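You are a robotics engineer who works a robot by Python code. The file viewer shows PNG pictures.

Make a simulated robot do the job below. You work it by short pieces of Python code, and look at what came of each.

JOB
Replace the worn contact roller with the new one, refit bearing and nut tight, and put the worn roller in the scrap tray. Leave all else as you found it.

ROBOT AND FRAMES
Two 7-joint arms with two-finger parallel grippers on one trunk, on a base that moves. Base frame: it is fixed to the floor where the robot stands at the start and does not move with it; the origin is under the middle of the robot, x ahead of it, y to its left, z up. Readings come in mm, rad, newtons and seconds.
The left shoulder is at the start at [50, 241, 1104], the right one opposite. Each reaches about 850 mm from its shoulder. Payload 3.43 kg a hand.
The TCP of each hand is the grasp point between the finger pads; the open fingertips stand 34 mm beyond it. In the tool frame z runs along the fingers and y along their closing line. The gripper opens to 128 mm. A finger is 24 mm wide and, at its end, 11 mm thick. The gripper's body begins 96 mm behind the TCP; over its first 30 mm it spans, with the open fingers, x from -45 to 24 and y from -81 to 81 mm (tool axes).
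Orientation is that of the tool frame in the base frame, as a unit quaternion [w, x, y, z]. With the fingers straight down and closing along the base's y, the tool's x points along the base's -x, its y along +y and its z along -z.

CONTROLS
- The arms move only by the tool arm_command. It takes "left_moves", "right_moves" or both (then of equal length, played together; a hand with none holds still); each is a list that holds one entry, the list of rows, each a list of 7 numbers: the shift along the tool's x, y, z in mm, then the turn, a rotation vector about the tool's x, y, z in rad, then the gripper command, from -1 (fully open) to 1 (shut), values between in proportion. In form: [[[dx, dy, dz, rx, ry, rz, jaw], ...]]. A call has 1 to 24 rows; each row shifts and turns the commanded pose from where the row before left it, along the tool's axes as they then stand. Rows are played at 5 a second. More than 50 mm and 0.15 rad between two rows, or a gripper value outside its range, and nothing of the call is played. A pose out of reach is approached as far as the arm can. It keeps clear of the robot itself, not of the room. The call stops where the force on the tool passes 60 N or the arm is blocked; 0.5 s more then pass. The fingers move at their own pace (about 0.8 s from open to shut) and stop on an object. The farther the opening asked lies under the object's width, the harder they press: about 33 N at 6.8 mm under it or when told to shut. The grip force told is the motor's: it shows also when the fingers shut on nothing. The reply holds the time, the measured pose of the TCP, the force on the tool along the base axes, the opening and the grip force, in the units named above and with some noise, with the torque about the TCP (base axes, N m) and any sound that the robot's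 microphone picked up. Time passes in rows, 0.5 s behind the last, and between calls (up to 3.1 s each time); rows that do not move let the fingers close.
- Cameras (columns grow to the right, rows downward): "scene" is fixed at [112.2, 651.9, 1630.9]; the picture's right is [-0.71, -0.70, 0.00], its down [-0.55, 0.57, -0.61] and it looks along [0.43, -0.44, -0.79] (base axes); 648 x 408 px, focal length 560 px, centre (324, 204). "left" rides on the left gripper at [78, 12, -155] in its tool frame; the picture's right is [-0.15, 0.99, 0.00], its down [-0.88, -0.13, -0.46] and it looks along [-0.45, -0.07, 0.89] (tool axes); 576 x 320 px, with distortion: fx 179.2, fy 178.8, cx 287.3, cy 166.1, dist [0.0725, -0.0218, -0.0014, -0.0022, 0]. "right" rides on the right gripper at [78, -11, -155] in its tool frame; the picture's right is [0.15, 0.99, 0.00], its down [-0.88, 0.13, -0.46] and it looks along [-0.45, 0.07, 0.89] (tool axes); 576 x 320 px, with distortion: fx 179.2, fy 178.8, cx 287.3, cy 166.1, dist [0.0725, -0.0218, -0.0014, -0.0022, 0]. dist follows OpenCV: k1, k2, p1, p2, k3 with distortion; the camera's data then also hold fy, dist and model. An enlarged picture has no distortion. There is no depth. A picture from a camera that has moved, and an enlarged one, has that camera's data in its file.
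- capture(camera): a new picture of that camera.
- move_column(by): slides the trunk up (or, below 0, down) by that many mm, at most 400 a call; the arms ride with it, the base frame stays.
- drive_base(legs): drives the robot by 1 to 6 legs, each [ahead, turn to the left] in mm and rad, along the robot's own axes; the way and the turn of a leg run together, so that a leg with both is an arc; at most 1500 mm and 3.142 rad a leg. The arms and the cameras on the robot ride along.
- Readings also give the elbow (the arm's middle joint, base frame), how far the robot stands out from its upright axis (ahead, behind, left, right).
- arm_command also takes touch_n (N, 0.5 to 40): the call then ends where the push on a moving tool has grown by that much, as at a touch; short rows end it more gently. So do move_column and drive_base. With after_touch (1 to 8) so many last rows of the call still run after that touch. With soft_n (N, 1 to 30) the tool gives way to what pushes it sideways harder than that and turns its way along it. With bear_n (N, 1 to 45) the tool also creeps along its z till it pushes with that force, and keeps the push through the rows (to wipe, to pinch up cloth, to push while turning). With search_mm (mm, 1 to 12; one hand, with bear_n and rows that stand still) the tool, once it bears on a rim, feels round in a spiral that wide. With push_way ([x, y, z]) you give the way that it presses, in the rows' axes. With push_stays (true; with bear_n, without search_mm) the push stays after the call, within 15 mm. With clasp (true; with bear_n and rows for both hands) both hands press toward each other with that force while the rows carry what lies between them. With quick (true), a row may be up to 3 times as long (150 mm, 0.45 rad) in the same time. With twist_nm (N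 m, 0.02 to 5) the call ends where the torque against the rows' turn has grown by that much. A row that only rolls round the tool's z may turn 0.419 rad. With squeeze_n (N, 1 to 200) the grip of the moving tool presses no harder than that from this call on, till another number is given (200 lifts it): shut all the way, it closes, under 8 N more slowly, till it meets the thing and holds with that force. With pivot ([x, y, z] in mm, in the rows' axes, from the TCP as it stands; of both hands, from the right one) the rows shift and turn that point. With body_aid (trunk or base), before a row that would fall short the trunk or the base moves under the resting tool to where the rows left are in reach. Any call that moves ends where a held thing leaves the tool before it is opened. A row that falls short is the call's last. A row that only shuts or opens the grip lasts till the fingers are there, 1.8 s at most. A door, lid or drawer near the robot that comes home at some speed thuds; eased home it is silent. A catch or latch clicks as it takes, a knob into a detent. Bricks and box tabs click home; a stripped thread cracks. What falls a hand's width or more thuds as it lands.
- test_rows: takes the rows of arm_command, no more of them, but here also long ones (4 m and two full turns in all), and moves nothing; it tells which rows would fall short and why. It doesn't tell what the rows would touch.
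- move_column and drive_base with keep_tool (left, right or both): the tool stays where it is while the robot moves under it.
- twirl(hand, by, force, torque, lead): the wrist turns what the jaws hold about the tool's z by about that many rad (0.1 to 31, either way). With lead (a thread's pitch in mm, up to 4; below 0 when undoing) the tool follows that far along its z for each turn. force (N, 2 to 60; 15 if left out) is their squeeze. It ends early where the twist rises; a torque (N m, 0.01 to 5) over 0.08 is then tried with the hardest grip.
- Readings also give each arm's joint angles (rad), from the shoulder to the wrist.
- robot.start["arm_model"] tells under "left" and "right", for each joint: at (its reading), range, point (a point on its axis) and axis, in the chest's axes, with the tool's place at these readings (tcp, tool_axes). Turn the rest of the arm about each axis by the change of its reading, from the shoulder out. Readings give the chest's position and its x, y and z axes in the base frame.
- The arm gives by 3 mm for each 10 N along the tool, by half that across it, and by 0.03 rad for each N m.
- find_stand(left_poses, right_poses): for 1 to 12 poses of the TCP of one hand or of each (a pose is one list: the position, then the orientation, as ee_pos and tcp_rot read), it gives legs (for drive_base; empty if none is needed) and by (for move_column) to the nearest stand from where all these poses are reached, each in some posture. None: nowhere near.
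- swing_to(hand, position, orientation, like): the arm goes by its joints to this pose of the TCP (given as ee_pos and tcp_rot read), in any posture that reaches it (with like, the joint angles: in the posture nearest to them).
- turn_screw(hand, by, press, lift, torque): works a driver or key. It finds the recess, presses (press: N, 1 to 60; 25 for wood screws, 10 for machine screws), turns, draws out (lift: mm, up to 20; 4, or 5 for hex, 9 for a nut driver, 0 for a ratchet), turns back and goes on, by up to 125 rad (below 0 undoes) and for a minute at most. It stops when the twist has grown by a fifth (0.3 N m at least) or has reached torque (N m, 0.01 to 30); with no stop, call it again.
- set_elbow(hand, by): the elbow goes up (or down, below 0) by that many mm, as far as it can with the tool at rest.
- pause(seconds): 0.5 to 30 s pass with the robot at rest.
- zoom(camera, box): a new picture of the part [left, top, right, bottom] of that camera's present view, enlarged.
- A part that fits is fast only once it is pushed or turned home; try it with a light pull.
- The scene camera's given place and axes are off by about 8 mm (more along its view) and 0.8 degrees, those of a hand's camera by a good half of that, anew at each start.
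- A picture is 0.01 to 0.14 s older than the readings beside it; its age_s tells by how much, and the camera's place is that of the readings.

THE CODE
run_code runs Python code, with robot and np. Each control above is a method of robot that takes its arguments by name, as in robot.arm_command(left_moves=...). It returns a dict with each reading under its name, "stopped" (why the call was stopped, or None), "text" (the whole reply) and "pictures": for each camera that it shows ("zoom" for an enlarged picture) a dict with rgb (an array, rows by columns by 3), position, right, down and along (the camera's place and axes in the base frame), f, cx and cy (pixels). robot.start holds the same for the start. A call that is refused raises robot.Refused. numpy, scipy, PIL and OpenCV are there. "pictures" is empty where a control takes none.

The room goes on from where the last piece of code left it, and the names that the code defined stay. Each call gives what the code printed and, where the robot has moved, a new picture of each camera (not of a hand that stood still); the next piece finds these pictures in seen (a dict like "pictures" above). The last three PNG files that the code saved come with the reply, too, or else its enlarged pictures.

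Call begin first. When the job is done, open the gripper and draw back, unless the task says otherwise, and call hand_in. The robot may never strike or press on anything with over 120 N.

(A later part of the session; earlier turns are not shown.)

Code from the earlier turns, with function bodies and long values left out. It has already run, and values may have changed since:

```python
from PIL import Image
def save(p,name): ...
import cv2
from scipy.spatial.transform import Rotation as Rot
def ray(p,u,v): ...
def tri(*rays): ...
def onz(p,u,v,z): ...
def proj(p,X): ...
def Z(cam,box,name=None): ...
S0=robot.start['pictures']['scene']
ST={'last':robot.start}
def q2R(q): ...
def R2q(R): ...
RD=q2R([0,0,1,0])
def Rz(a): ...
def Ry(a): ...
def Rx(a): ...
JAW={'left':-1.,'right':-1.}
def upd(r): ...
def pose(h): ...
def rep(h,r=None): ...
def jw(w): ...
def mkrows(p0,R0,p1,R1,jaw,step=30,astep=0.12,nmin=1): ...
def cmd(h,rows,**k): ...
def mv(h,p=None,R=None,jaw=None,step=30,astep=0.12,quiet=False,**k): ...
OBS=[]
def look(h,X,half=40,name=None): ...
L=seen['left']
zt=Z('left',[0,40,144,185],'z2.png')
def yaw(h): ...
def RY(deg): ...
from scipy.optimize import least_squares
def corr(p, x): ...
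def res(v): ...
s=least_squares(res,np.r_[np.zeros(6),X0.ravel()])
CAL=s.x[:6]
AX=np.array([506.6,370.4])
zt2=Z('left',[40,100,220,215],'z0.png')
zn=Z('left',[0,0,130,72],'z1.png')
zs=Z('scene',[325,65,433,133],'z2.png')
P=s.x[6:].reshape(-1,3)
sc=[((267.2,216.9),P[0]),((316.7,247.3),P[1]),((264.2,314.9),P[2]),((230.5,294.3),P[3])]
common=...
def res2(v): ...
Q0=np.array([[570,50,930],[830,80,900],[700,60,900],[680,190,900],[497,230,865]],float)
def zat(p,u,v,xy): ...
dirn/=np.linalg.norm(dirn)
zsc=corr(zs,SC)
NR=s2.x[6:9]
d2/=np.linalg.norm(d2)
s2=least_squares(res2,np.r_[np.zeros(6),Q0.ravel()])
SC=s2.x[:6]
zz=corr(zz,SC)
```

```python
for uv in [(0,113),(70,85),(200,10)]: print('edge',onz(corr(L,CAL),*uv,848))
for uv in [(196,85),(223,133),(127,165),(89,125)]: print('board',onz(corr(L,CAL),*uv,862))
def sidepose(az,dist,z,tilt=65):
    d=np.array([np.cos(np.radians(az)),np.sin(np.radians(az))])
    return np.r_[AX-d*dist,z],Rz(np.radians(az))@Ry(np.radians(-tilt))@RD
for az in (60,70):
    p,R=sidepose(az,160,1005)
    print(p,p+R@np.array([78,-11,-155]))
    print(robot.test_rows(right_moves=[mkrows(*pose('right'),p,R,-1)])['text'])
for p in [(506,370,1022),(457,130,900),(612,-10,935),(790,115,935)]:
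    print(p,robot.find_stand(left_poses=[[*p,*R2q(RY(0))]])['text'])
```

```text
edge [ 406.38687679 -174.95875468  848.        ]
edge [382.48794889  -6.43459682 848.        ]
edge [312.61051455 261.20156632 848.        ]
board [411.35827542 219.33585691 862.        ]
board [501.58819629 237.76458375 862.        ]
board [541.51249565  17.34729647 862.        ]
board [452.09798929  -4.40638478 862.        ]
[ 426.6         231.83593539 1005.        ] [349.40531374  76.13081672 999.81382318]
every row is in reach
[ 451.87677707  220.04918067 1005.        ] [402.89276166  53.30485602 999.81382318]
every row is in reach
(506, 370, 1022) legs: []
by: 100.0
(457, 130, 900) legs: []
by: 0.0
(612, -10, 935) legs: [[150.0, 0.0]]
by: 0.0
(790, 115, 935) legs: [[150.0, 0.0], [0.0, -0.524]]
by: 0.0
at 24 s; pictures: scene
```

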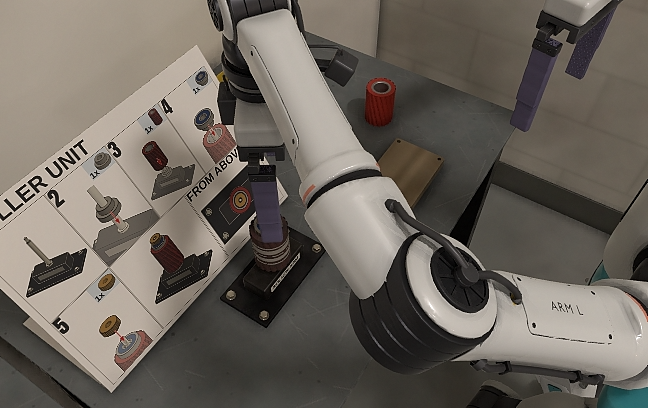

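```python
upd(robot.move_column(by=70));rep('left');rep('right')
pS,RS=sidepose(60,170,1005)
print(robot.test_rows(right_moves=[mkrows(*pose('right'),pS,RS,-1)])['text'])
mv('right',pS+[-20,-35,60],RS,step=25,astep=0.1)
mv('right',pS,RS,step=20)
print(ST['last']['text'])
```

```text
left pos [480.1, 371.3, 1180.0] q [0.0, -0.385, 0.923, 0.001] F [-0.3, 1.0, -0.8] M [-0.01, 0.02, 0.0] w 128.0 ff 0.0 stop None
right pos [302.7, 41.3, 1234.5] q [0.001, 0.001, 1.0, 0.001] F [-0.4, -0.4, 0.2] M [0.03, 0.0, 0.02] w 127.7 ff 0.2 stop None
every row is in reach
right pos [400.1, 188.3, 1066.2] q [0.465, -0.42, 0.73, 0.27] F [-0.6, 0.5, -0.5] M [0.04, -0.01, -0.05] w 127.7 ff 0.0 stop None
right pos [421.1, 225.2, 1005.0] q [0.466, -0.423, 0.73, 0.267] F [-0.6, 0.2, 1.1] M [0.0, -0.02, -0.02] w 127.7 ff 0.0 stop None
clock: 29.9
left_ee_pos: [480.4, 371.1, 1180.8]
left_tcp_rot: [0.0, -0.385, 0.923, 0.001]
left_ft_force: [0.2, -0.4, -0.7]
left_moment: [0.01, 0.03, -0.02]
left_gripper_width: 128.0
left_finger_force: 0.1
left_joint angles: [-0.74, 2.311, 1.04, 1.286, -1.098, 1.84, -1.981]
left_elbow: [209.5, 458.6, 1329.9]
right_ee_pos: [421.1, 225.2, 1005.0]
right_tcp_rot: [0.466, -0.423, 0.73, 0.267]
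right_ft_force: [-0.6, 0.2, 1.1]
right_moment: [0.0, -0.02, -0.02]
right_gripper_width: 127.7
right_finger_force: 0.0
right_joint angles: [1.452, 0.112, -1.689, 1.883, -2.758, 0.789, -1.908]
right_elbow: [353.4, -253.1, 1137.8]
right joints allow a turn about the tool's z of: [6.109, -1.571]
trunk travel left (down, up): [-345.0, 56.0]
robot x, y, heading: [0.8, 5.8, 0.001]
stands out: [547.0, 280.0, 528.0, 313.0]
chest position: [-0.5, 0.2, 1172.6]
chest axes: [[1.0, 0.0, 0.0001], [0.0, 1.0, 0.0], [-0.0001, 0.0, 1.0]]
at 30 s; pictures: scene, right, left
```

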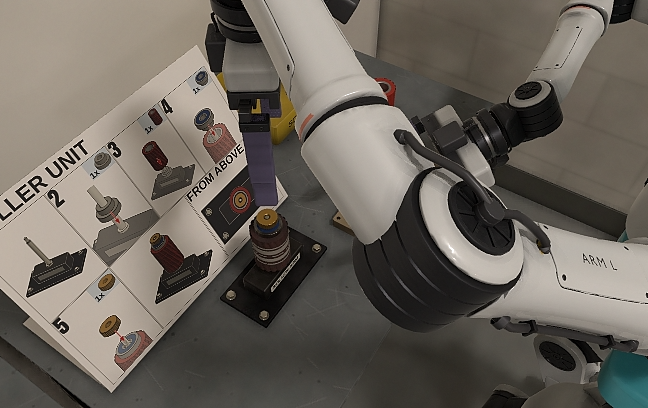

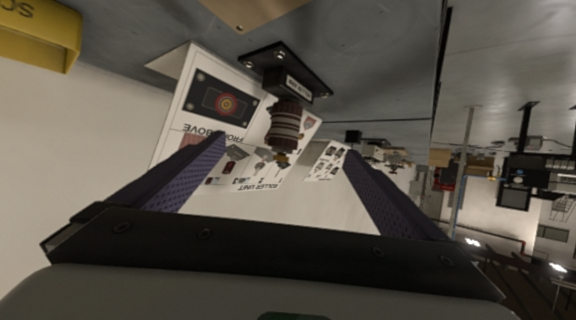

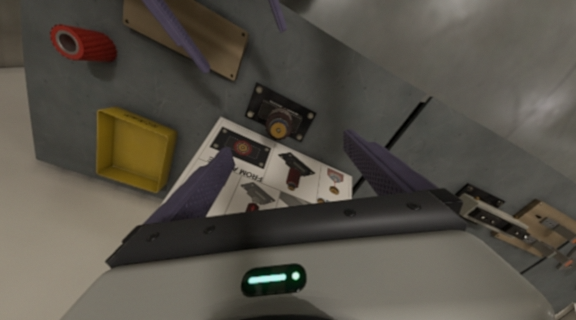

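```python
def side(X,half=27,name='s.png',cam='right',flip=True,scale=1.6):
    pic=robot.capture(camera=cam)['pictures'][cam]
    u,v=proj(pic,X);H,W=pic['rgb'].shape[:2];hw=half*W/H
    u=np.clip(u,hw,W-hw);v=np.clip(v,half,H-half)
    z=robot.zoom(camera=cam,box=[int(round(x)) for x in (u-hw,v-half,u+hw,v+half)])['pictures']['zoom']
    im=np.asarray(z['rgb']).astype(np.uint8)
    z=dict(z)
    if flip:
        im=im[::-1,::-1];z['right']=-np.array(z['right']);z['down']=-np.array(z['down'])
        z['cx']=im.shape[1]-z['cx'];z['cy']=im.shape[0]-z['cy']
    im=cv2.resize(np.ascontiguousarray(im),None,fx=scale,fy=scale,interpolation=cv2.INTER_CUBIC)
    im=(255*(im/255.)**0.7).astype(np.uint8)
    z['f']*=scale;z['cx']*=scale;z['cy']*=scale
    if 'fy' in z: z['fy']*=scale
    z['rgb']=im;z['dist']=None
    if name: save(z,name)
    return z
s1=side([*AX,985],27,'s1.png')
s0=side([*AX,925],50,'s0.png')
print({k:v for k,v in s1.items() if k!='rgb'})
```

```text
{'position': array([ 344.7,   69. , 1001. ]), 'right': array([ 0.8875, -0.4397,  0.1382]), 'down': array([ 0.1383, -0.032 , -0.9899]), 'along': array([0.4397, 0.8976, 0.0324]), 'f': 1700.8000000000002, 'cx': 416.96000000000004, 'cy': 113.75999999999999, 'age_s': 0.12, 'dist': None}
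at 30 s; pictures: s1.png, s0.png
```

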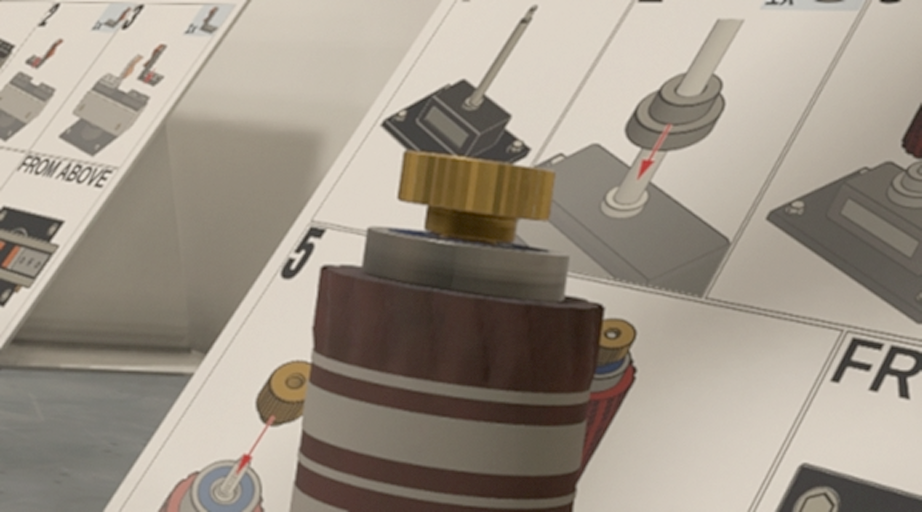

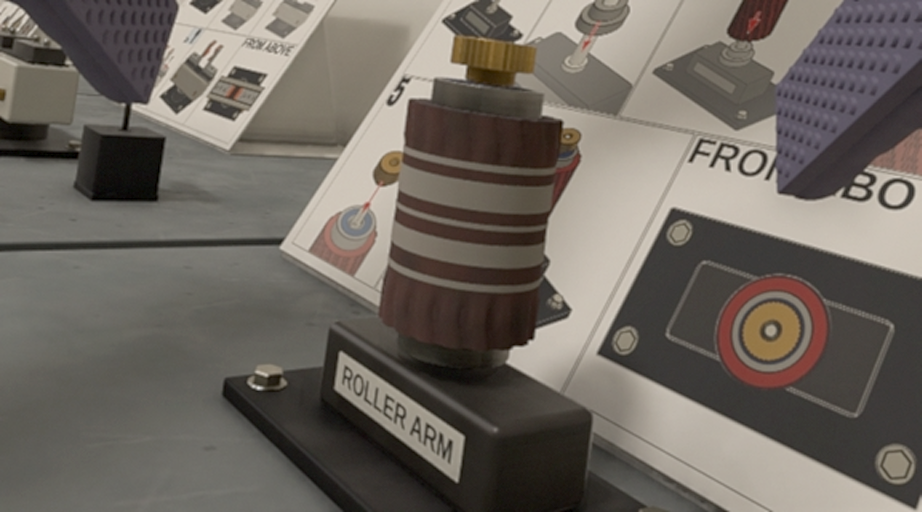

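```python
def rect(X,hw=60,hh=40,name='r.png',cam='right',ppm=7,cal=None):
    X=np.array(X,float)
    pic=robot.capture(camera=cam)['pictures'][cam]
    dep=(X-pic['position'])@pic['along']
    half=max(pic['rgb'].shape[0]/12,(hh+0.2*hw)*1.1*pic['f']/dep,(hw+0.2*hh)*1.05*pic['f']/dep/1.8)
    z=side(X,half,None,cam,False,1)
    if cal is not None: z=corr(z,cal)
    d=X-z['position'];d[2]=0;d/=np.linalg.norm(d);e=np.array([d[1],-d[0],0])
    W,H=int(2*hw*ppm),int(2*hh*ppm)
    a,b=np.meshgrid((np.arange(W)+.5)/ppm-hw,hh-(np.arange(H)+.5)/ppm)
    Pp=X+a[...,None]*e+b[...,None]*np.array([0,0,1.])-z['position']
    zc=Pp@z['along'];u=z['cx']+z['f']*(Pp@z['right'])/zc-.5;v=z['cy']+z['f']*(Pp@z['down'])/zc-.5
    im=cv2.remap(z['rgb'],u.astype(np.float32),v.astype(np.float32),cv2.INTER_CUBIC)
    for zz_ in range(int(np.ceil((X[2]-hh)/5)*5),int(X[2]+hh),5):
        y=int((X[2]+hh-zz_)*ppm);cv2.line(im,(0,y),(25 if zz_%10==0 else 12,y),(0,255,0),1);cv2.line(im,(W-(25 if zz_%10==0 else 12),y),(W,y),(0,255,0),1)
        if zz_%10==0: cv2.putText(im,str(zz_),(27,y+4),0,0.45,(0,0,255),1)
    for aa in range(-int(hw//5*5),int(hw),5):
        x=int((aa+hw)*ppm);cv2.line(im,(x,H-(20 if aa%10==0 else 10)-(20 if aa==0 else 0)),(x,H),(0,255,0),1);cv2.line(im,(x,0),(x,(20 if aa%10==0 else 10)+(20 if aa==0 else 0)),(0,255,0),1)
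    if name: Image.fromarray(im).save(name)
    return im
def fine(h,p,R=None,n=3,tol=0.35,**k):
    p=np.array(p,float)
    if R is None: R=pose(h)[1]
    for i in range(n):
        r=mv(h,p,R,quiet=True,**k)
        if r['stopped']: break
        upd(robot.pause(seconds=0.5))
        if np.linalg.norm(pose(h)[0]-p)<tol: break
    rep(h)
mv('left',[*AX,1090],RY(140),jaw=1.0)
fine('left',[*AX,1046],RY(140),step=12)
rect([*AX,1000],name='r0.png')
r=cmd('left',[[0,0,1.5,0,0,0,1]]*14,touch_n=3);print(r['text'][:600])
rect([*AX,1000],name='r1.png');
```

```text
left pos [506.7, 370.9, 1090.3] q [0.0, 0.94, -0.342, 0.003] F [-0.7, 0.0, 0.2] M [-0.03, -0.01, -0.04] w 0.0 ff 25.6 stop None
left pos [508.1, 369.8, 1046.7] q [0.002, 0.94, -0.34, -0.005] F [-0.4, 0.1, 0.7] M [-0.01, 0.05, 0.02] w 0.0 ff 26.1 stop None
clock: 38.7
left_ee_pos: [508.5, 371.5, 1038.2]
left_tcp_rot: [0.002, 0.94, -0.34, -0.005]
left_ft_force: [-1.0, -0.2, 0.8]
left_moment: [0.03, -0.02, 0.02]
left_gripper_width: 0.0
left_finger_force: 26.0
left_joint angles: [-0.843, 2.318, 0.745, 1.426, -1.063, 1.431, -0.333]
left_elbow: [224.7, 457.8, 1306.4]
right_ee_pos: [421.1, 224.9, 1005.0]
right_tcp_rot: [0.465, -0.423, 0.731, 0.267]
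right_ft_force: [0.1, -0.1, -0.1]
right_moment: [0.04, 0.0, -0.03]
right_gripper_width: 127.7
right_finger_force: 0.0
right_joint angles: [1.45, 0.113, -1.691, 1.883, -2.759, 0.789, -1.908]
right_elbow: [35
at 39 s; pictures: scene, left, r0.png, r1.png
```

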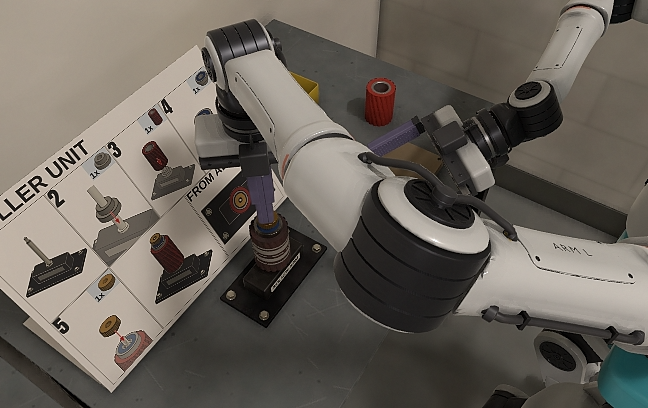

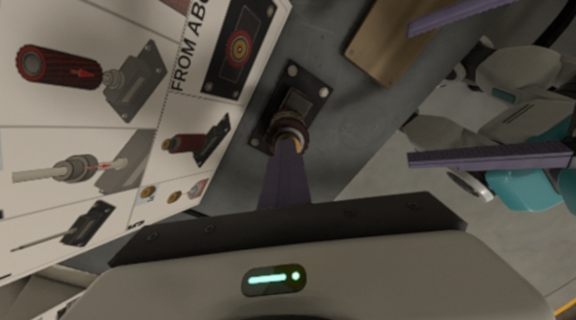

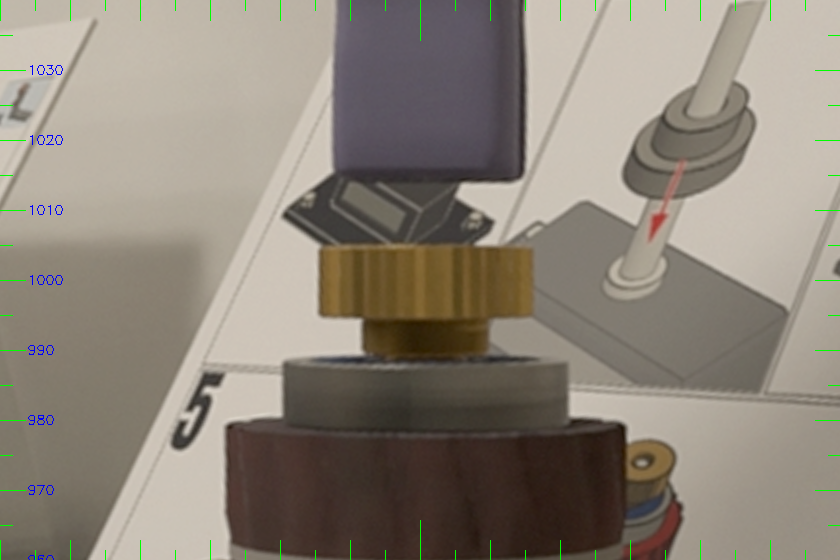

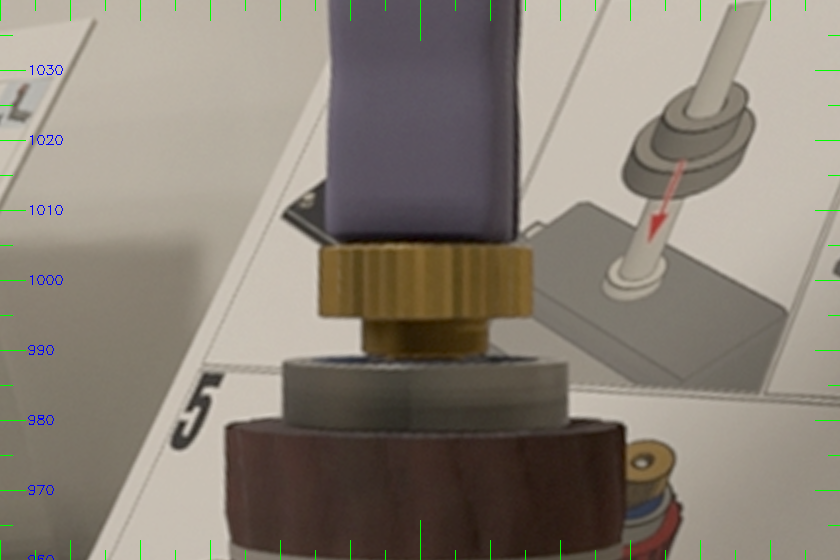

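```python
print(r['text'][600:]);print(r['stopped'])
def step(h,d,rv=(0,0,0),n=1,hold=1,quiet=False,**k):
    R=pose(h)[1];d=R.T@np.array(d,float)/n;rv=R.T@np.array(rv,float)/n
    r=cmd(h,[[*map(float,d),*map(float,rv),JAW[h]]]*n+[[0,0,0,0,0,0,JAW[h]]]*hold,**k)
    if not quiet: rep(h)
    return r
step('left',[0,0,15],n=2)
for i in range(3): step('left',[0,0,0])
for i in range(4): step('left',[-0.5,0,0])
for i in range(4): step('left',[0,-0.5,0])
upd(robot.pause(seconds=2));rep('left')
```

```text
3.4, -253.1, 1137.8]
left joints allow a turn about the tool's z of: [2.618, -3.491]
trunk travel left (down, up): [-345.0, 56.0]
robot x, y, heading: [0.8, 5.8, 0.001]
stands out: [583.0, 280.0, 531.0, 313.0]
chest position: [0.7, 0.1, 1174.3]
chest axes: [[1.0, 0.0, 0.0001], [0.0, 1.0, 0.0], [-0.0001, 0.0, 1.0]]
stopped in row 8 (left hand): the force on the tool changed by as much as was asked; the commanded pose now lies on the row's line, as far along as the tool got
stopped in row 8 (left hand): the force on the tool changed by as much as was asked; the commanded pose now lies on the row's line, as far along as the tool got
left pos [505.8, 370.5, 1052.8] q [0.002, 0.94, -0.34, -0.005] F [0.5, 1.2, 0.5] M [0.01, 0.02, 0.01] w 0.0 ff 25.9 stop None
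left pos [505.9, 370.7, 1052.7] q [0.002, 0.941, -0.339, -0.006] F [-0.3, 0.3, -0.2] M [0.01, 0.0, 0.02] w 0.0 ff 26.0 stop None
left pos [505.9, 370.8, 1052.6] q [0.002, 0.941, -0.339, -0.006] F [-0.8, 0.4, -1.0] M [0.0, 0.0, 0.02] w 0.0 ff 25.8 stop None
left pos [505.9, 370.8, 1052.6] q [0.002, 0.941, -0.339, -0.006] F [-0.5, 0.2, 0.3] M [-0.04, -0.02, -0.03] w 0.0 ff 25.8 stop None
left pos [505.9, 370.8, 1052.6] q [0.002, 0.941, -0.339, -0.006] F [0.8, -0.3, -0.2] M [0.02, -0.02, 0.03] w 0.0 ff 25.6 stop None
left pos [504.8, 370.4, 1053.1] q [0.002, 0.941, -0.339, -0.006] F [0.5, -0.2, 0.4] M [0.02, 0.0, 0.04] w 0.0 ff 25.7 stop None
left pos [504.8, 370.5, 1053.1] q [0.002, 0.941, -0.339, -0.006] F [0.1, 0.1, -0.5] M [0.0, 0.04, 0.0] w 0.0 ff 25.5 stop None
left pos [505.6, 371.0, 1051.8] q [0.002, 0.941, -0.339, -0.006] F [0.4, -0.3, 0.1] M [0.0, 0.01, -0.01] w 0.0 ff 25.4 stop None
left pos [505.7, 370.9, 1051.9] q [0.002, 0.941, -0.339, -0.006] F [0.7, 0.7, -0.2] M [0.0, 0.03, 0.0] w 0.0 ff 25.9 stop None
left pos [505.0, 369.1, 1052.3] q [0.002, 0.941, -0.339, -0.006] F [-0.2, 0.1, 0.4] M [0.01, -0.01, 0.02] w 0.0 ff 25.7 stop None
left pos [506.1, 369.3, 1054.1] q [0.002, 0.941, -0.339, -0.006] F [0.5, 0.0, 0.0] M [-0.03, 0.03, -0.04] w 0.0 ff 25.6 stop None
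left pos [504.2, 368.1, 1052.6] q [0.002, 0.941, -0.339, -0.006] F [1.0, 0.3, -0.4] M [0.02, -0.02, 0.01] w 0.0 ff 25.9 stop None
left pos [504.2, 368.2, 1052.7] q [0.002, 0.941, -0.339, -0.006] F [-1.4, 0.3, -0.1] M [0.01, 0.0, -0.02] w 0.0 ff 25.4 stop None
at 47 s; pictures: scene, left
```

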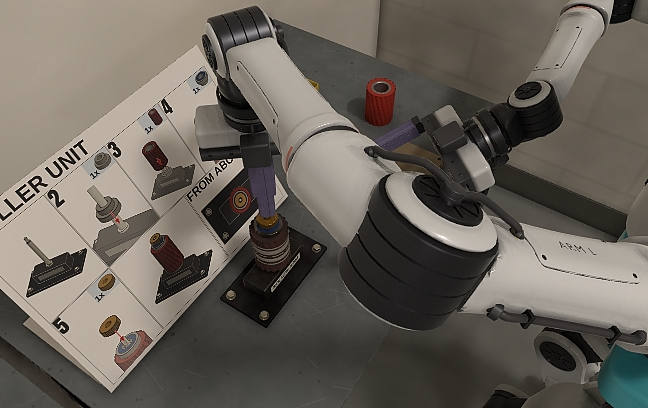

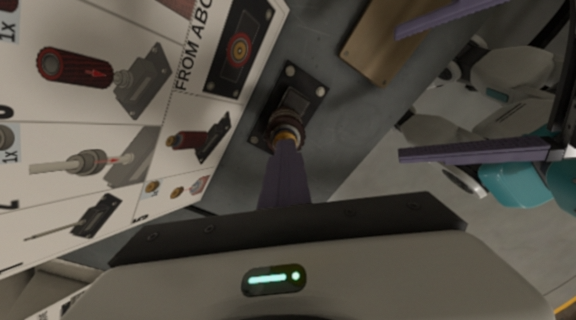

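```python
def fine(h,p,R=None,n=6,tol=0.6,atol=0.008,quiet=False,**k):
    p=np.array(p,float)
    if R is None: R=pose(h)[1]
    for i in range(n):
        p0,R0=pose(h)
        ea=np.linalg.norm(Rot.from_matrix(R0.T@R).as_rotvec());ep=np.linalg.norm(p0-p)
        if ep<tol and ea<atol: break
        g=1.0 if ep>4 else 0.6
        Rt=R if ea>0.02 else R0@Rot.from_rotvec(0.6*Rot.from_matrix(R0.T@R).as_rotvec()).as_matrix()
        rows=mkrows(p0,R0,p0+g*(p-p0),Rt,JAW[h],step=k.get('step',15))+[[0,0,0,0,0,0,JAW[h]]]
        kk={a:b for a,b in k.items() if a!='step'}
        r=cmd(h,rows,**kk)
        if r['stopped']: break
    if not quiet: rep(h)
JAW['left']=jw(44)
step('left',[0,0,0],hold=3)
fine('left',[*AX,1045],RY(100))
fine('left',[*AX,1025.8],RY(100),step=6)
rect([*AX,1000],name='r0.png')
side([*AX,1000],27,'s0.png',cam='left',flip=False);
```

```text
left pos [504.2, 368.2, 1052.7] q [0.002, 0.941, -0.339, -0.006] F [-1.1, -0.1, -0.5] M [0.0, 0.02, -0.02] w 43.8 ff 0.1 stop None
left pos [506.6, 369.4, 1045.4] q [-0.002, 0.766, -0.642, -0.001] F [-0.4, 0.4, 0.8] M [-0.03, 0.03, 0.02] w 43.8 ff 0.1 stop None
left pos [505.6, 370.3, 1026.2] q [-0.001, 0.765, -0.645, 0.001] F [-0.2, 0.7, 0.0] M [0.0, 0.02, 0.05] w 43.8 ff 0.1 stop None
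at 57 s; pictures: scene, left, r0.png, s0.png
```

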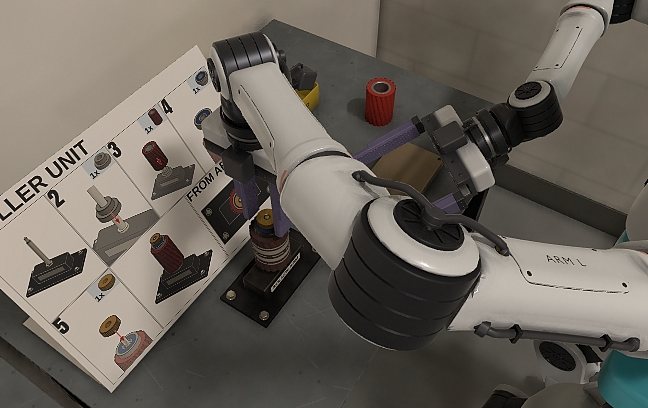

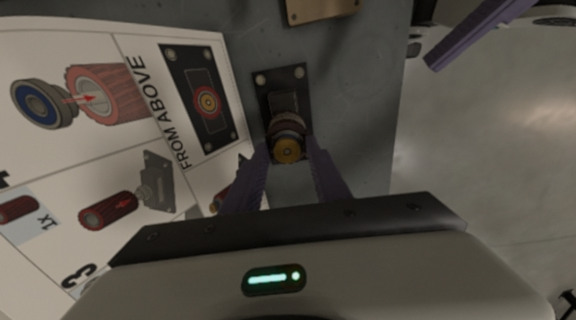

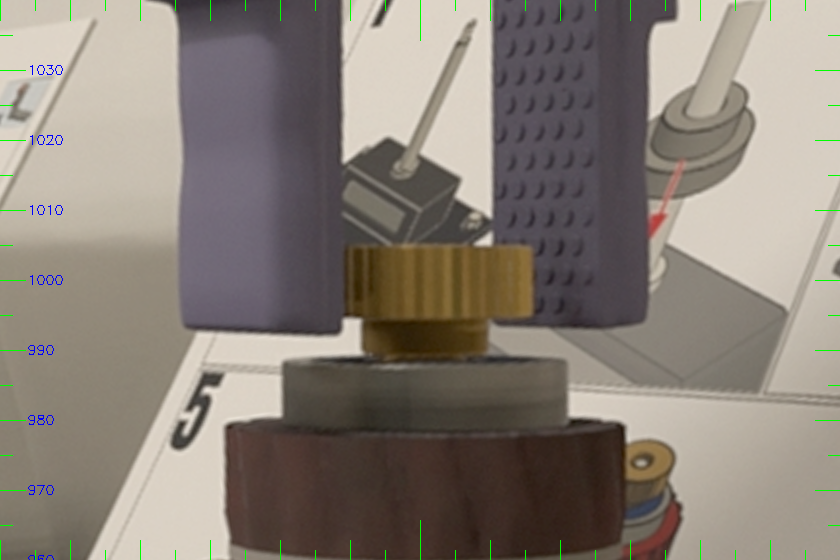

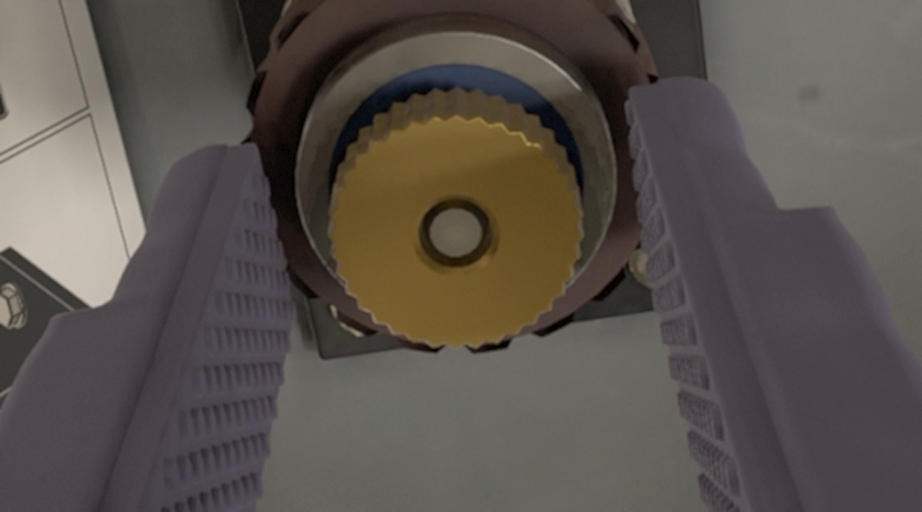

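```python
def hold(h,n=3,**k):
    r=cmd(h,[[0,0,0,0,0,0,JAW[h]]]*n,**k);rep(h);return r
JAW['left']=1.0
hold('left',6,squeeze_n=15)
hold('left',4,squeeze_n=200)
sA=side([*AX,1000],27,'s0.png',cam='left',flip=False)
for i in range(5):
    r=cmd('left',[[0,0,0,0,0,-0.05,1]]*2+[[0,0,0,0,0,0,1]]*2);rep('left');print(round(yaw('left'),1))
sB=side([*AX,1000],27,'s1.png',cam='left',flip=False)
rect([*AX,1000],name='r0.png');
```

```text
left pos [505.6, 370.3, 1026.3] q [-0.001, 0.765, -0.645, -0.001] F [0.3, 1.3, 0.4] M [0.0, 0.0, 0.01] w 29.1 ff 12.5 stop None
left pos [505.6, 370.3, 1026.3] q [0.0, 0.765, -0.645, 0.0] F [0.1, 0.1, -0.4] M [-0.02, 0.0, -0.01] w 28.3 ff 31.9 stop None
left pos [505.6, 369.5, 1026.2] q [-0.001, 0.794, -0.608, -0.002] F [-2.0, 0.2, -0.2] M [0.02, 0.07, -0.27] w 28.3 ff 32.0 stop None
105.1
left pos [506.0, 369.9, 1025.1] q [0.001, 0.825, -0.565, -0.001] F [-4.1, -0.1, 0.7] M [0.0, 0.03, -0.21] w 27.9 ff 31.3 stop None
111.2
left pos [506.0, 369.6, 1025.2] q [0.0, 0.852, -0.524, -0.001] F [-3.4, 0.0, -0.3] M [-0.04, 0.11, -0.27] w 27.9 ff 31.1 stop None
116.8
left pos [505.9, 369.6, 1025.2] q [0.0, 0.877, -0.48, -0.002] F [-2.5, 1.9, 0.1] M [-0.02, 0.07, -0.22] w 27.9 ff 31.2 stop None
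122.6
left pos [505.9, 369.6, 1025.2] q [0.0, 0.899, -0.437, -0.003] F [-5.3, -0.6, -0.6] M [0.04, -0.01, -0.19] w 27.9 ff 31.5 stop None
128.2
at 65 s; pictures: scene, left, s0.png, s1.png, r0.png
```

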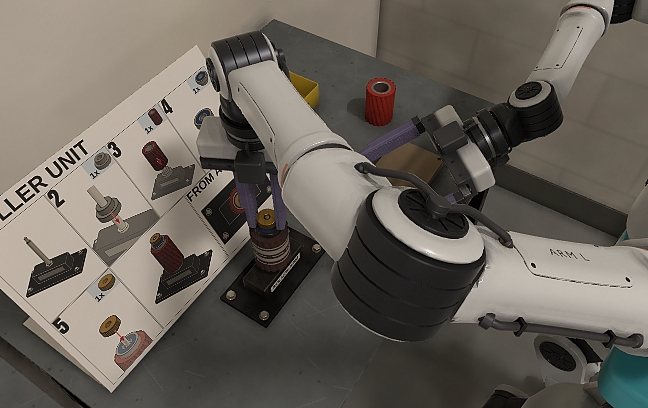

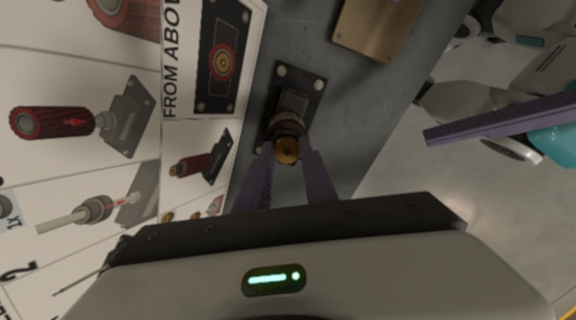

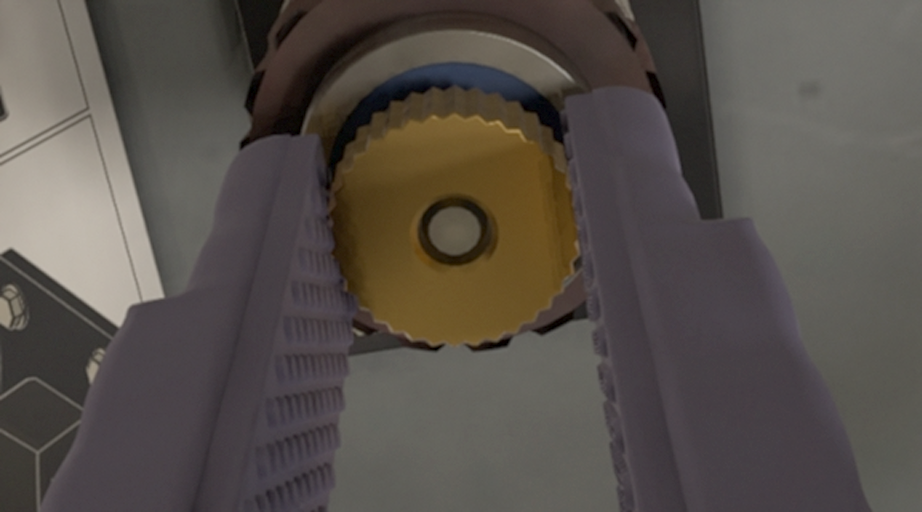

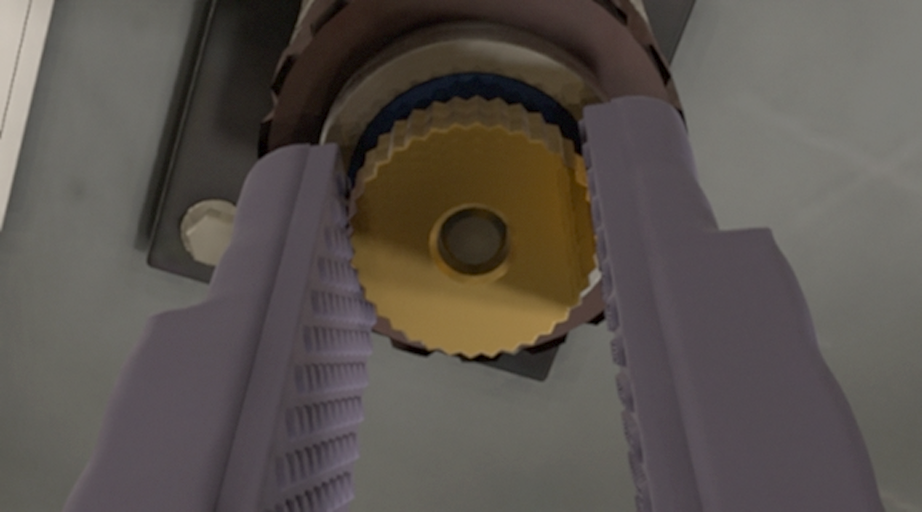

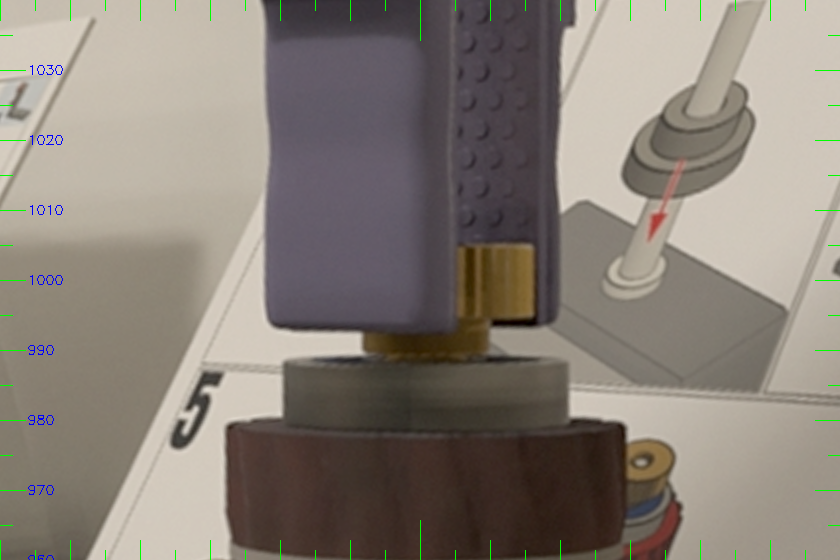

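```python
for i in range(7):
    r=cmd('left',[[0,0,0,0,0,-0.075,1]]*2+[[0,0,0,0,0,0,1]]*2);rep('left');print(round(yaw('left'),1), [l for l in r['text'].split('\n') if 'sound' in l or 'hear' in l])
sB=side([*AX,1000],27,'s1.png',cam='left',flip=False)
rect([*AX,1000],name='r0.png');
```

```text
left pos [505.8, 369.5, 1025.3] q [0.001, 0.93, -0.367, -0.002] F [-3.3, -0.7, -0.1] M [-0.02, -0.04, -0.09] w 27.9 ff 31.6 stop None
136.9 []
left pos [505.8, 369.4, 1025.3] q [0.0, 0.956, -0.293, -0.003] F [-4.3, -1.3, -0.5] M [0.03, -0.08, -0.02] w 27.9 ff 31.2 stop None
145.9 []
left pos [504.6, 369.3, 1026.0] q [0.001, 0.975, -0.222, -0.002] F [-3.2, -1.3, -0.3] M [0.03, 0.05, -0.04] w 27.9 ff 31.3 stop None
154.3 []
left pos [504.6, 369.2, 1026.1] q [0.0, 0.989, -0.15, -0.003] F [-4.7, -1.0, -0.3] M [-0.02, 0.06, -0.01] w 27.9 ff 31.6 stop None
162.8 []
left pos [504.5, 369.0, 1026.1] q [0.0, 0.997, -0.073, -0.003] F [-3.1, -0.8, 0.4] M [-0.13, 0.14, 0.0] w 27.9 ff 31.8 stop None
171.6 []
left pos [504.5, 369.0, 1026.1] q [0.0, 1.0, 0.002, -0.002] F [-2.2, -2.4, 0.3] M [-0.03, 0.13, 0.02] w 27.9 ff 30.7 stop None
-179.8 []
left pos [504.5, 368.8, 1026.1] q [0.001, 0.997, 0.077, -0.002] F [-3.2, -0.3, -0.1] M [-0.17, 0.11, -0.03] w 27.9 ff 31.3 stop None
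-171.2 []
at 71 s; pictures: scene, left, s1.png, r0.png
```

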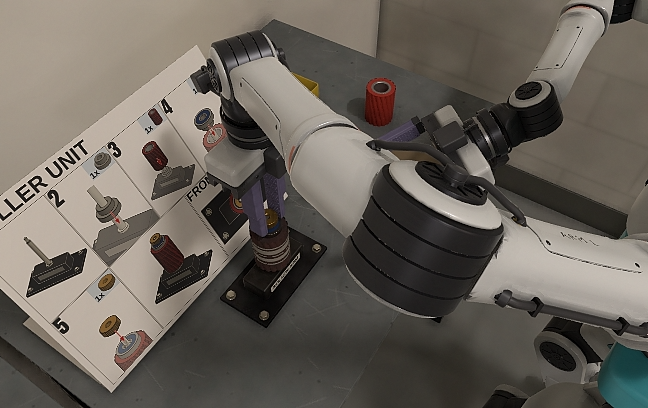

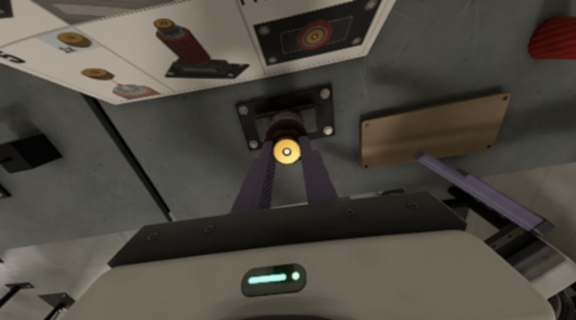

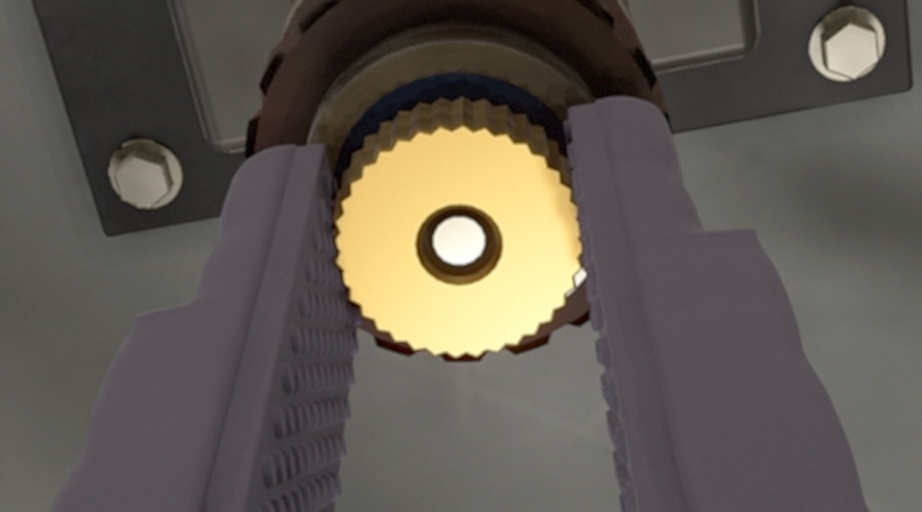

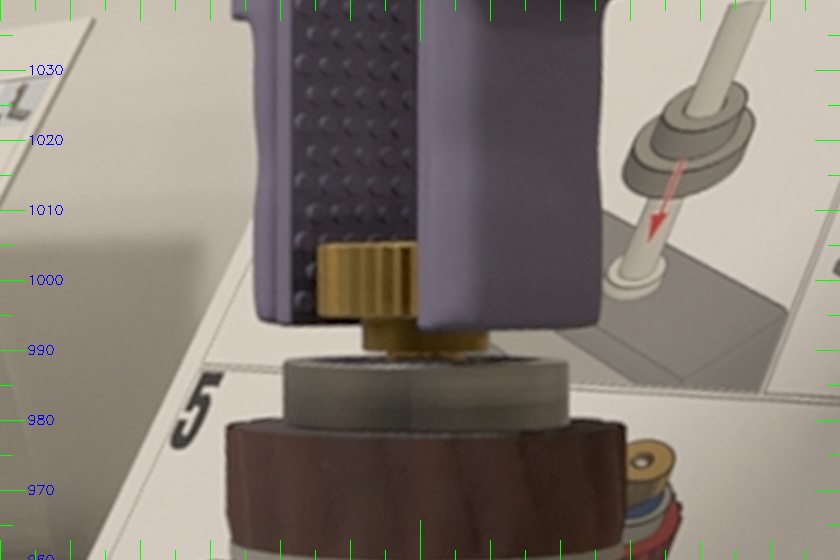

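```python
JAW['left']=jw(42);hold('left',3)
mv('left',[505.3,369.7,1026.5],RY(100))
fine('left',[505.3,369.7,1026.5],RY(100))
r=upd(robot.twirl(hand='left',by=-4*np.pi,force=15,lead=-1.25));print(r['text'])
rect([*AX,1000],name='r0.png');print(yaw('left'))
```

```text
left pos [506.0, 369.4, 1025.2] q [0.001, 0.997, 0.077, -0.002] F [-0.5, -0.5, 0.0] M [0.01, 0.02, 0.0] w 42.2 ff 0.1 stop None
left pos [505.4, 370.4, 1025.8] q [-0.002, 0.765, -0.643, 0.001] F [0.0, -0.3, 1.2] M [-0.01, 0.0, -0.02] w 42.2 ff 0.1 stop None
left pos [506.7, 369.1, 1026.2] q [0.003, 0.764, -0.645, -0.004] F [0.0, 0.1, -0.3] M [0.01, 0.04, 0.02] w 42.2 ff 0.0 stop None
clock: 127.2
left_ee_pos: [506.1, 370.1, 1028.5]
left_tcp_rot: [0.0, 0.642, 0.766, -0.004]
left_ft_force: [0.2, -0.1, 0.2]
left_mean force: [-0.02, 0.13, 0.2]
left_moment: [-0.01, -0.04, -0.03]
left_gripper_width: 44.8
left_finger_force: 0.1
left_joint angles: [-0.663, 2.562, 0.276, 1.44, -0.675, 1.182, 1.911]
left_elbow: [226.3, 407.6, 1366.8]
right_ee_pos: [421.1, 224.9, 1005.1]
right_tcp_rot: [0.465, -0.423, 0.73, 0.268]
right_ft_force: [0.1, -0.3, 0.2]
right_mean force: [-0.04, 0.18, -0.06]
right_moment: [0.0, 0.04, 0.01]
right_gripper_width: 127.7
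right_finger_force: 0.1
right_joint angles: [1.457, 0.113, -1.688, 1.885, -2.752, 0.791, -1.909]
right_elbow: [360.3, -257.1, 1131.6]
trunk travel left (down, up): [-343.0, 58.0]
robot x, y, heading: [0.8, 5.8, 0.001]
stands out: [575.0, 280.0, 473.0, 313.0]
chest position: [0.4, 0.9, 1169.9]
chest axes: [[1.0, 0.0, 0.0], [0.0, 1.0, 0.0], [0.0, 0.0, 1.0]]
fingers rolled: -12.566
strokes: 5
-79.93319626624725
at 127 s; pictures: scene, left, r0.png
```

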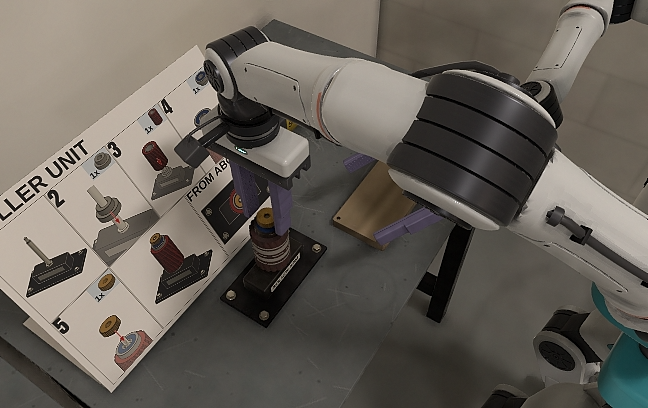

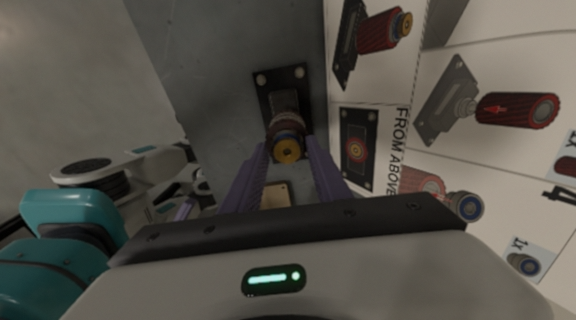

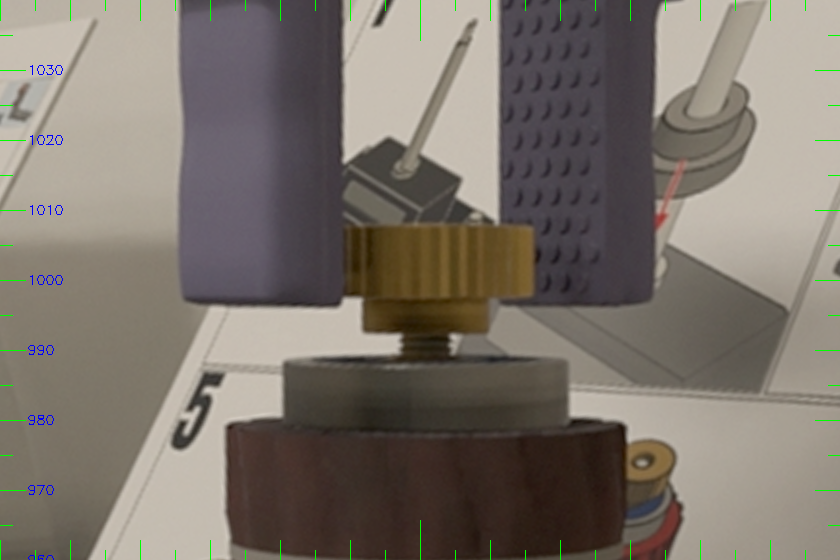

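```python
def tail(r): 
    print('\n'.join(l for l in r['text'].split('\n') if not l.startswith(('right_','left_joint','left_elbow','chest','trunk','robot x','stands','clock'))))
r=upd(robot.twirl(hand='left',by=-8*np.pi,force=15,lead=-1.25));tail(r)
rect([*AX,1000],name='r0.png');print(yaw('left'))
```

```text
left_ee_pos: [506.6, 371.4, 1033.2]
left_tcp_rot: [0.006, 0.997, 0.083, -0.005]
left_ft_force: [0.5, 0.4, -0.4]
left_mean force: [-0.2, -0.74, -0.28]
left_moment: [0.02, -0.01, -0.01]
left_gripper_width: 43.6
left_finger_force: 0.0
fingers rolled: -15.167
strokes: 7
-170.4857201596418
at 206 s; pictures: scene, left, r0.png
```

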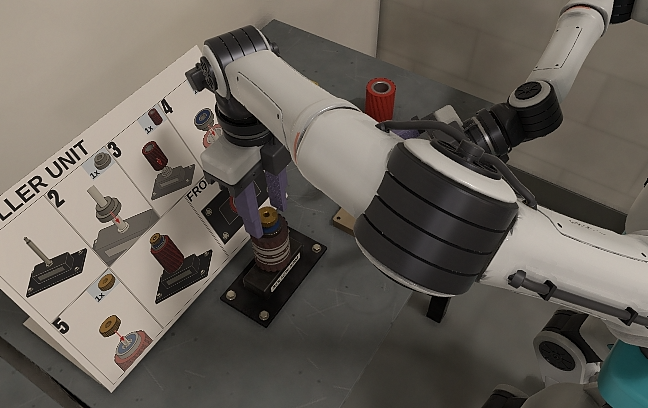

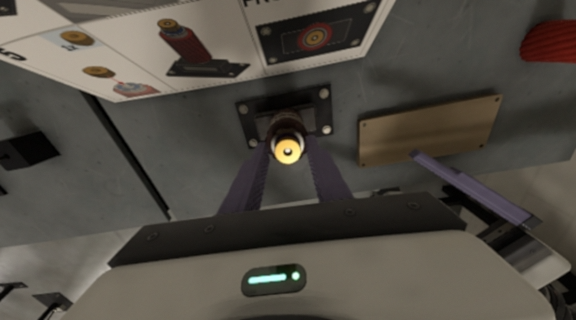

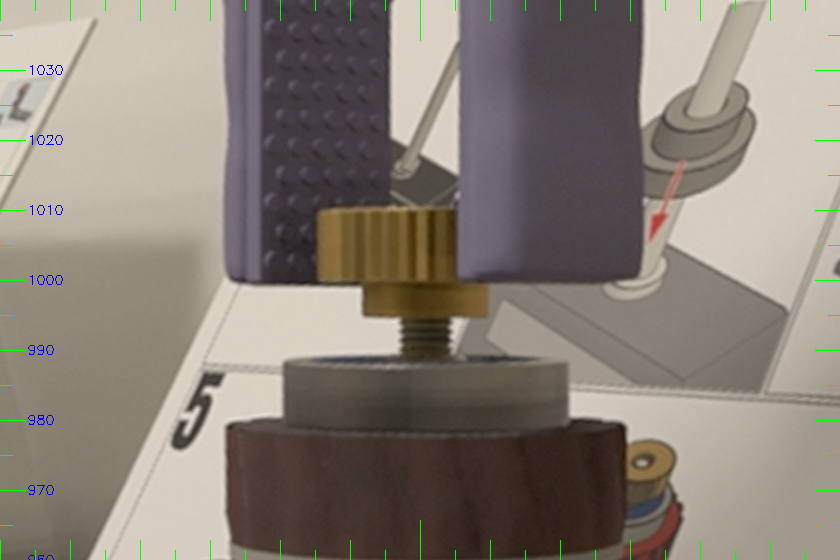

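```python
print(r['stopped'],[k for k in r.keys()])
JAW['left']=jw(44)
mv('left',[506,370,1031],RY(100))
fine('left',[505.8,370,1031],RY(100))
side([*AX,1005],27,'s0.png',cam='left',flip=False)
JAW['left']=1.0
hold('left',6,squeeze_n=20)
for i in range(3):
    r=step('left',[0,0,1.0],hold=2)
    if r['left_ft_force'][2]<-4: break
rect([*AX,1000],name='r0.png');
```

```text
None ['stopped', 'text', 'clock', 'left_ee_pos', 'left_tcp_rot', 'left_ft_force', 'left_mean force', 'left_moment', 'left_gripper_width', 'left_finger_force', 'left_joint angles', 'left_elbow', 'right_ee_pos', 'right_tcp_rot', 'right_ft_force', 'right_mean force', 'right_moment', 'right_gripper_width', 'right_finger_force', 'right_joint angles', 'right_elbow', 'trunk travel left (down, up)', 'robot x, y, heading', 'stands out', 'chest position', 'chest axes', 'fingers rolled', 'strokes', 'pictures']
left pos [506.0, 369.8, 1031.0] q [0.001, 0.764, -0.645, -0.002] F [-0.4, 0.1, 0.2] M [-0.03, 0.01, -0.01] w 43.6 ff 0.0 stop None
left pos [506.0, 369.8, 1031.0] q [0.001, 0.764, -0.645, -0.002] F [-0.4, 0.1, 0.2] M [-0.03, 0.01, -0.01] w 43.6 ff 0.0 stop None
left pos [506.3, 369.3, 1030.8] q [0.0, 0.767, -0.642, -0.001] F [2.1, 1.9, 1.2] M [0.04, 0.01, -0.02] w 28.5 ff 18.5 stop None
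left pos [506.3, 369.4, 1030.8] q [0.001, 0.767, -0.642, -0.001] F [1.8, -1.6, -0.7] M [0.03, -0.05, -0.03] w 28.5 ff 19.4 stop None
left pos [506.3, 368.8, 1031.0] q [0.001, 0.767, -0.642, 0.0] F [0.5, -0.1, -0.3] M [-0.02, 0.02, 0.0] w 28.5 ff 19.1 stop None
left pos [506.5, 368.6, 1033.4] q [0.0, 0.767, -0.642, -0.001] F [-0.7, -0.8, -0.6] M [-0.01, 0.0, 0.02] w 28.5 ff 18.5 stop None
at 213 s; pictures: scene, left, s0.png, r0.png
```

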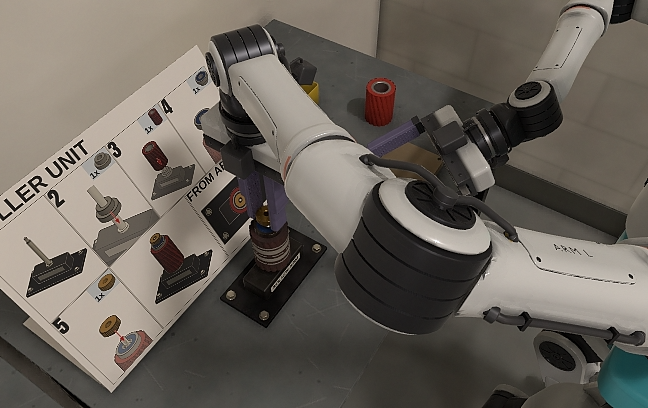

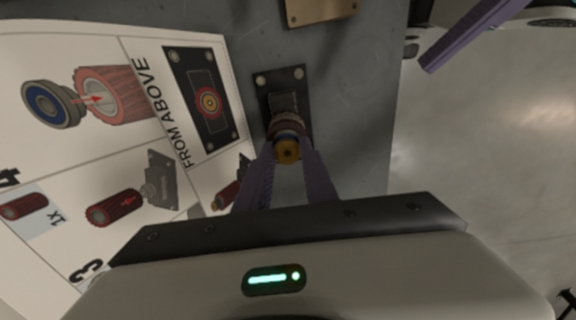

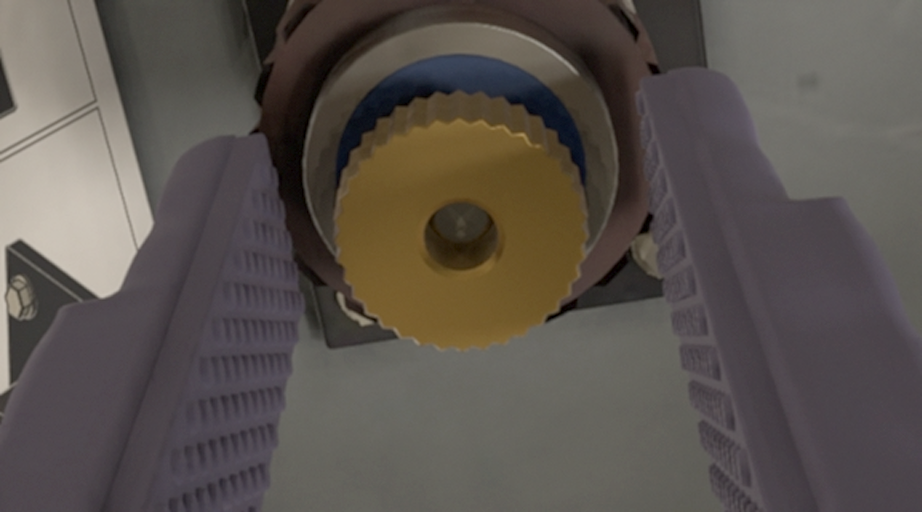

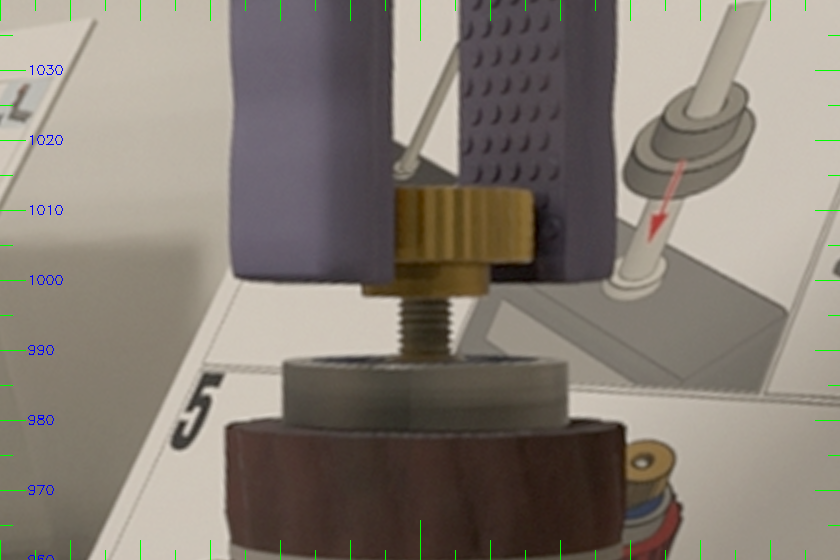

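```python
r=step('left',[0,0,15],n=10,touch_n=6);
rect([*AX,1005],name='r0.png')
nut_ref=side(pose('left')[0]-[0,0,22],27,'s0.png',cam='left',flip=False);nut_ref['tp'],nut_ref['tR']=pose('left')
step('left',[0,0,40],n=3)
rect([*AX,1005],name='r1.png');
```

```text
left pos [506.1, 370.1, 1047.3] q [0.001, 0.767, -0.642, 0.0] F [0.1, 0.0, -0.1] M [-0.03, -0.01, -0.01] w 28.5 ff 19.2 stop None
left pos [505.5, 369.5, 1088.7] q [-0.001, 0.767, -0.642, -0.001] F [0.4, 0.5, -0.4] M [0.0, 0.0, -0.01] w 28.5 ff 19.1 stop None
at 217 s; pictures: scene, left, r0.png, s0.png, r1.png
```

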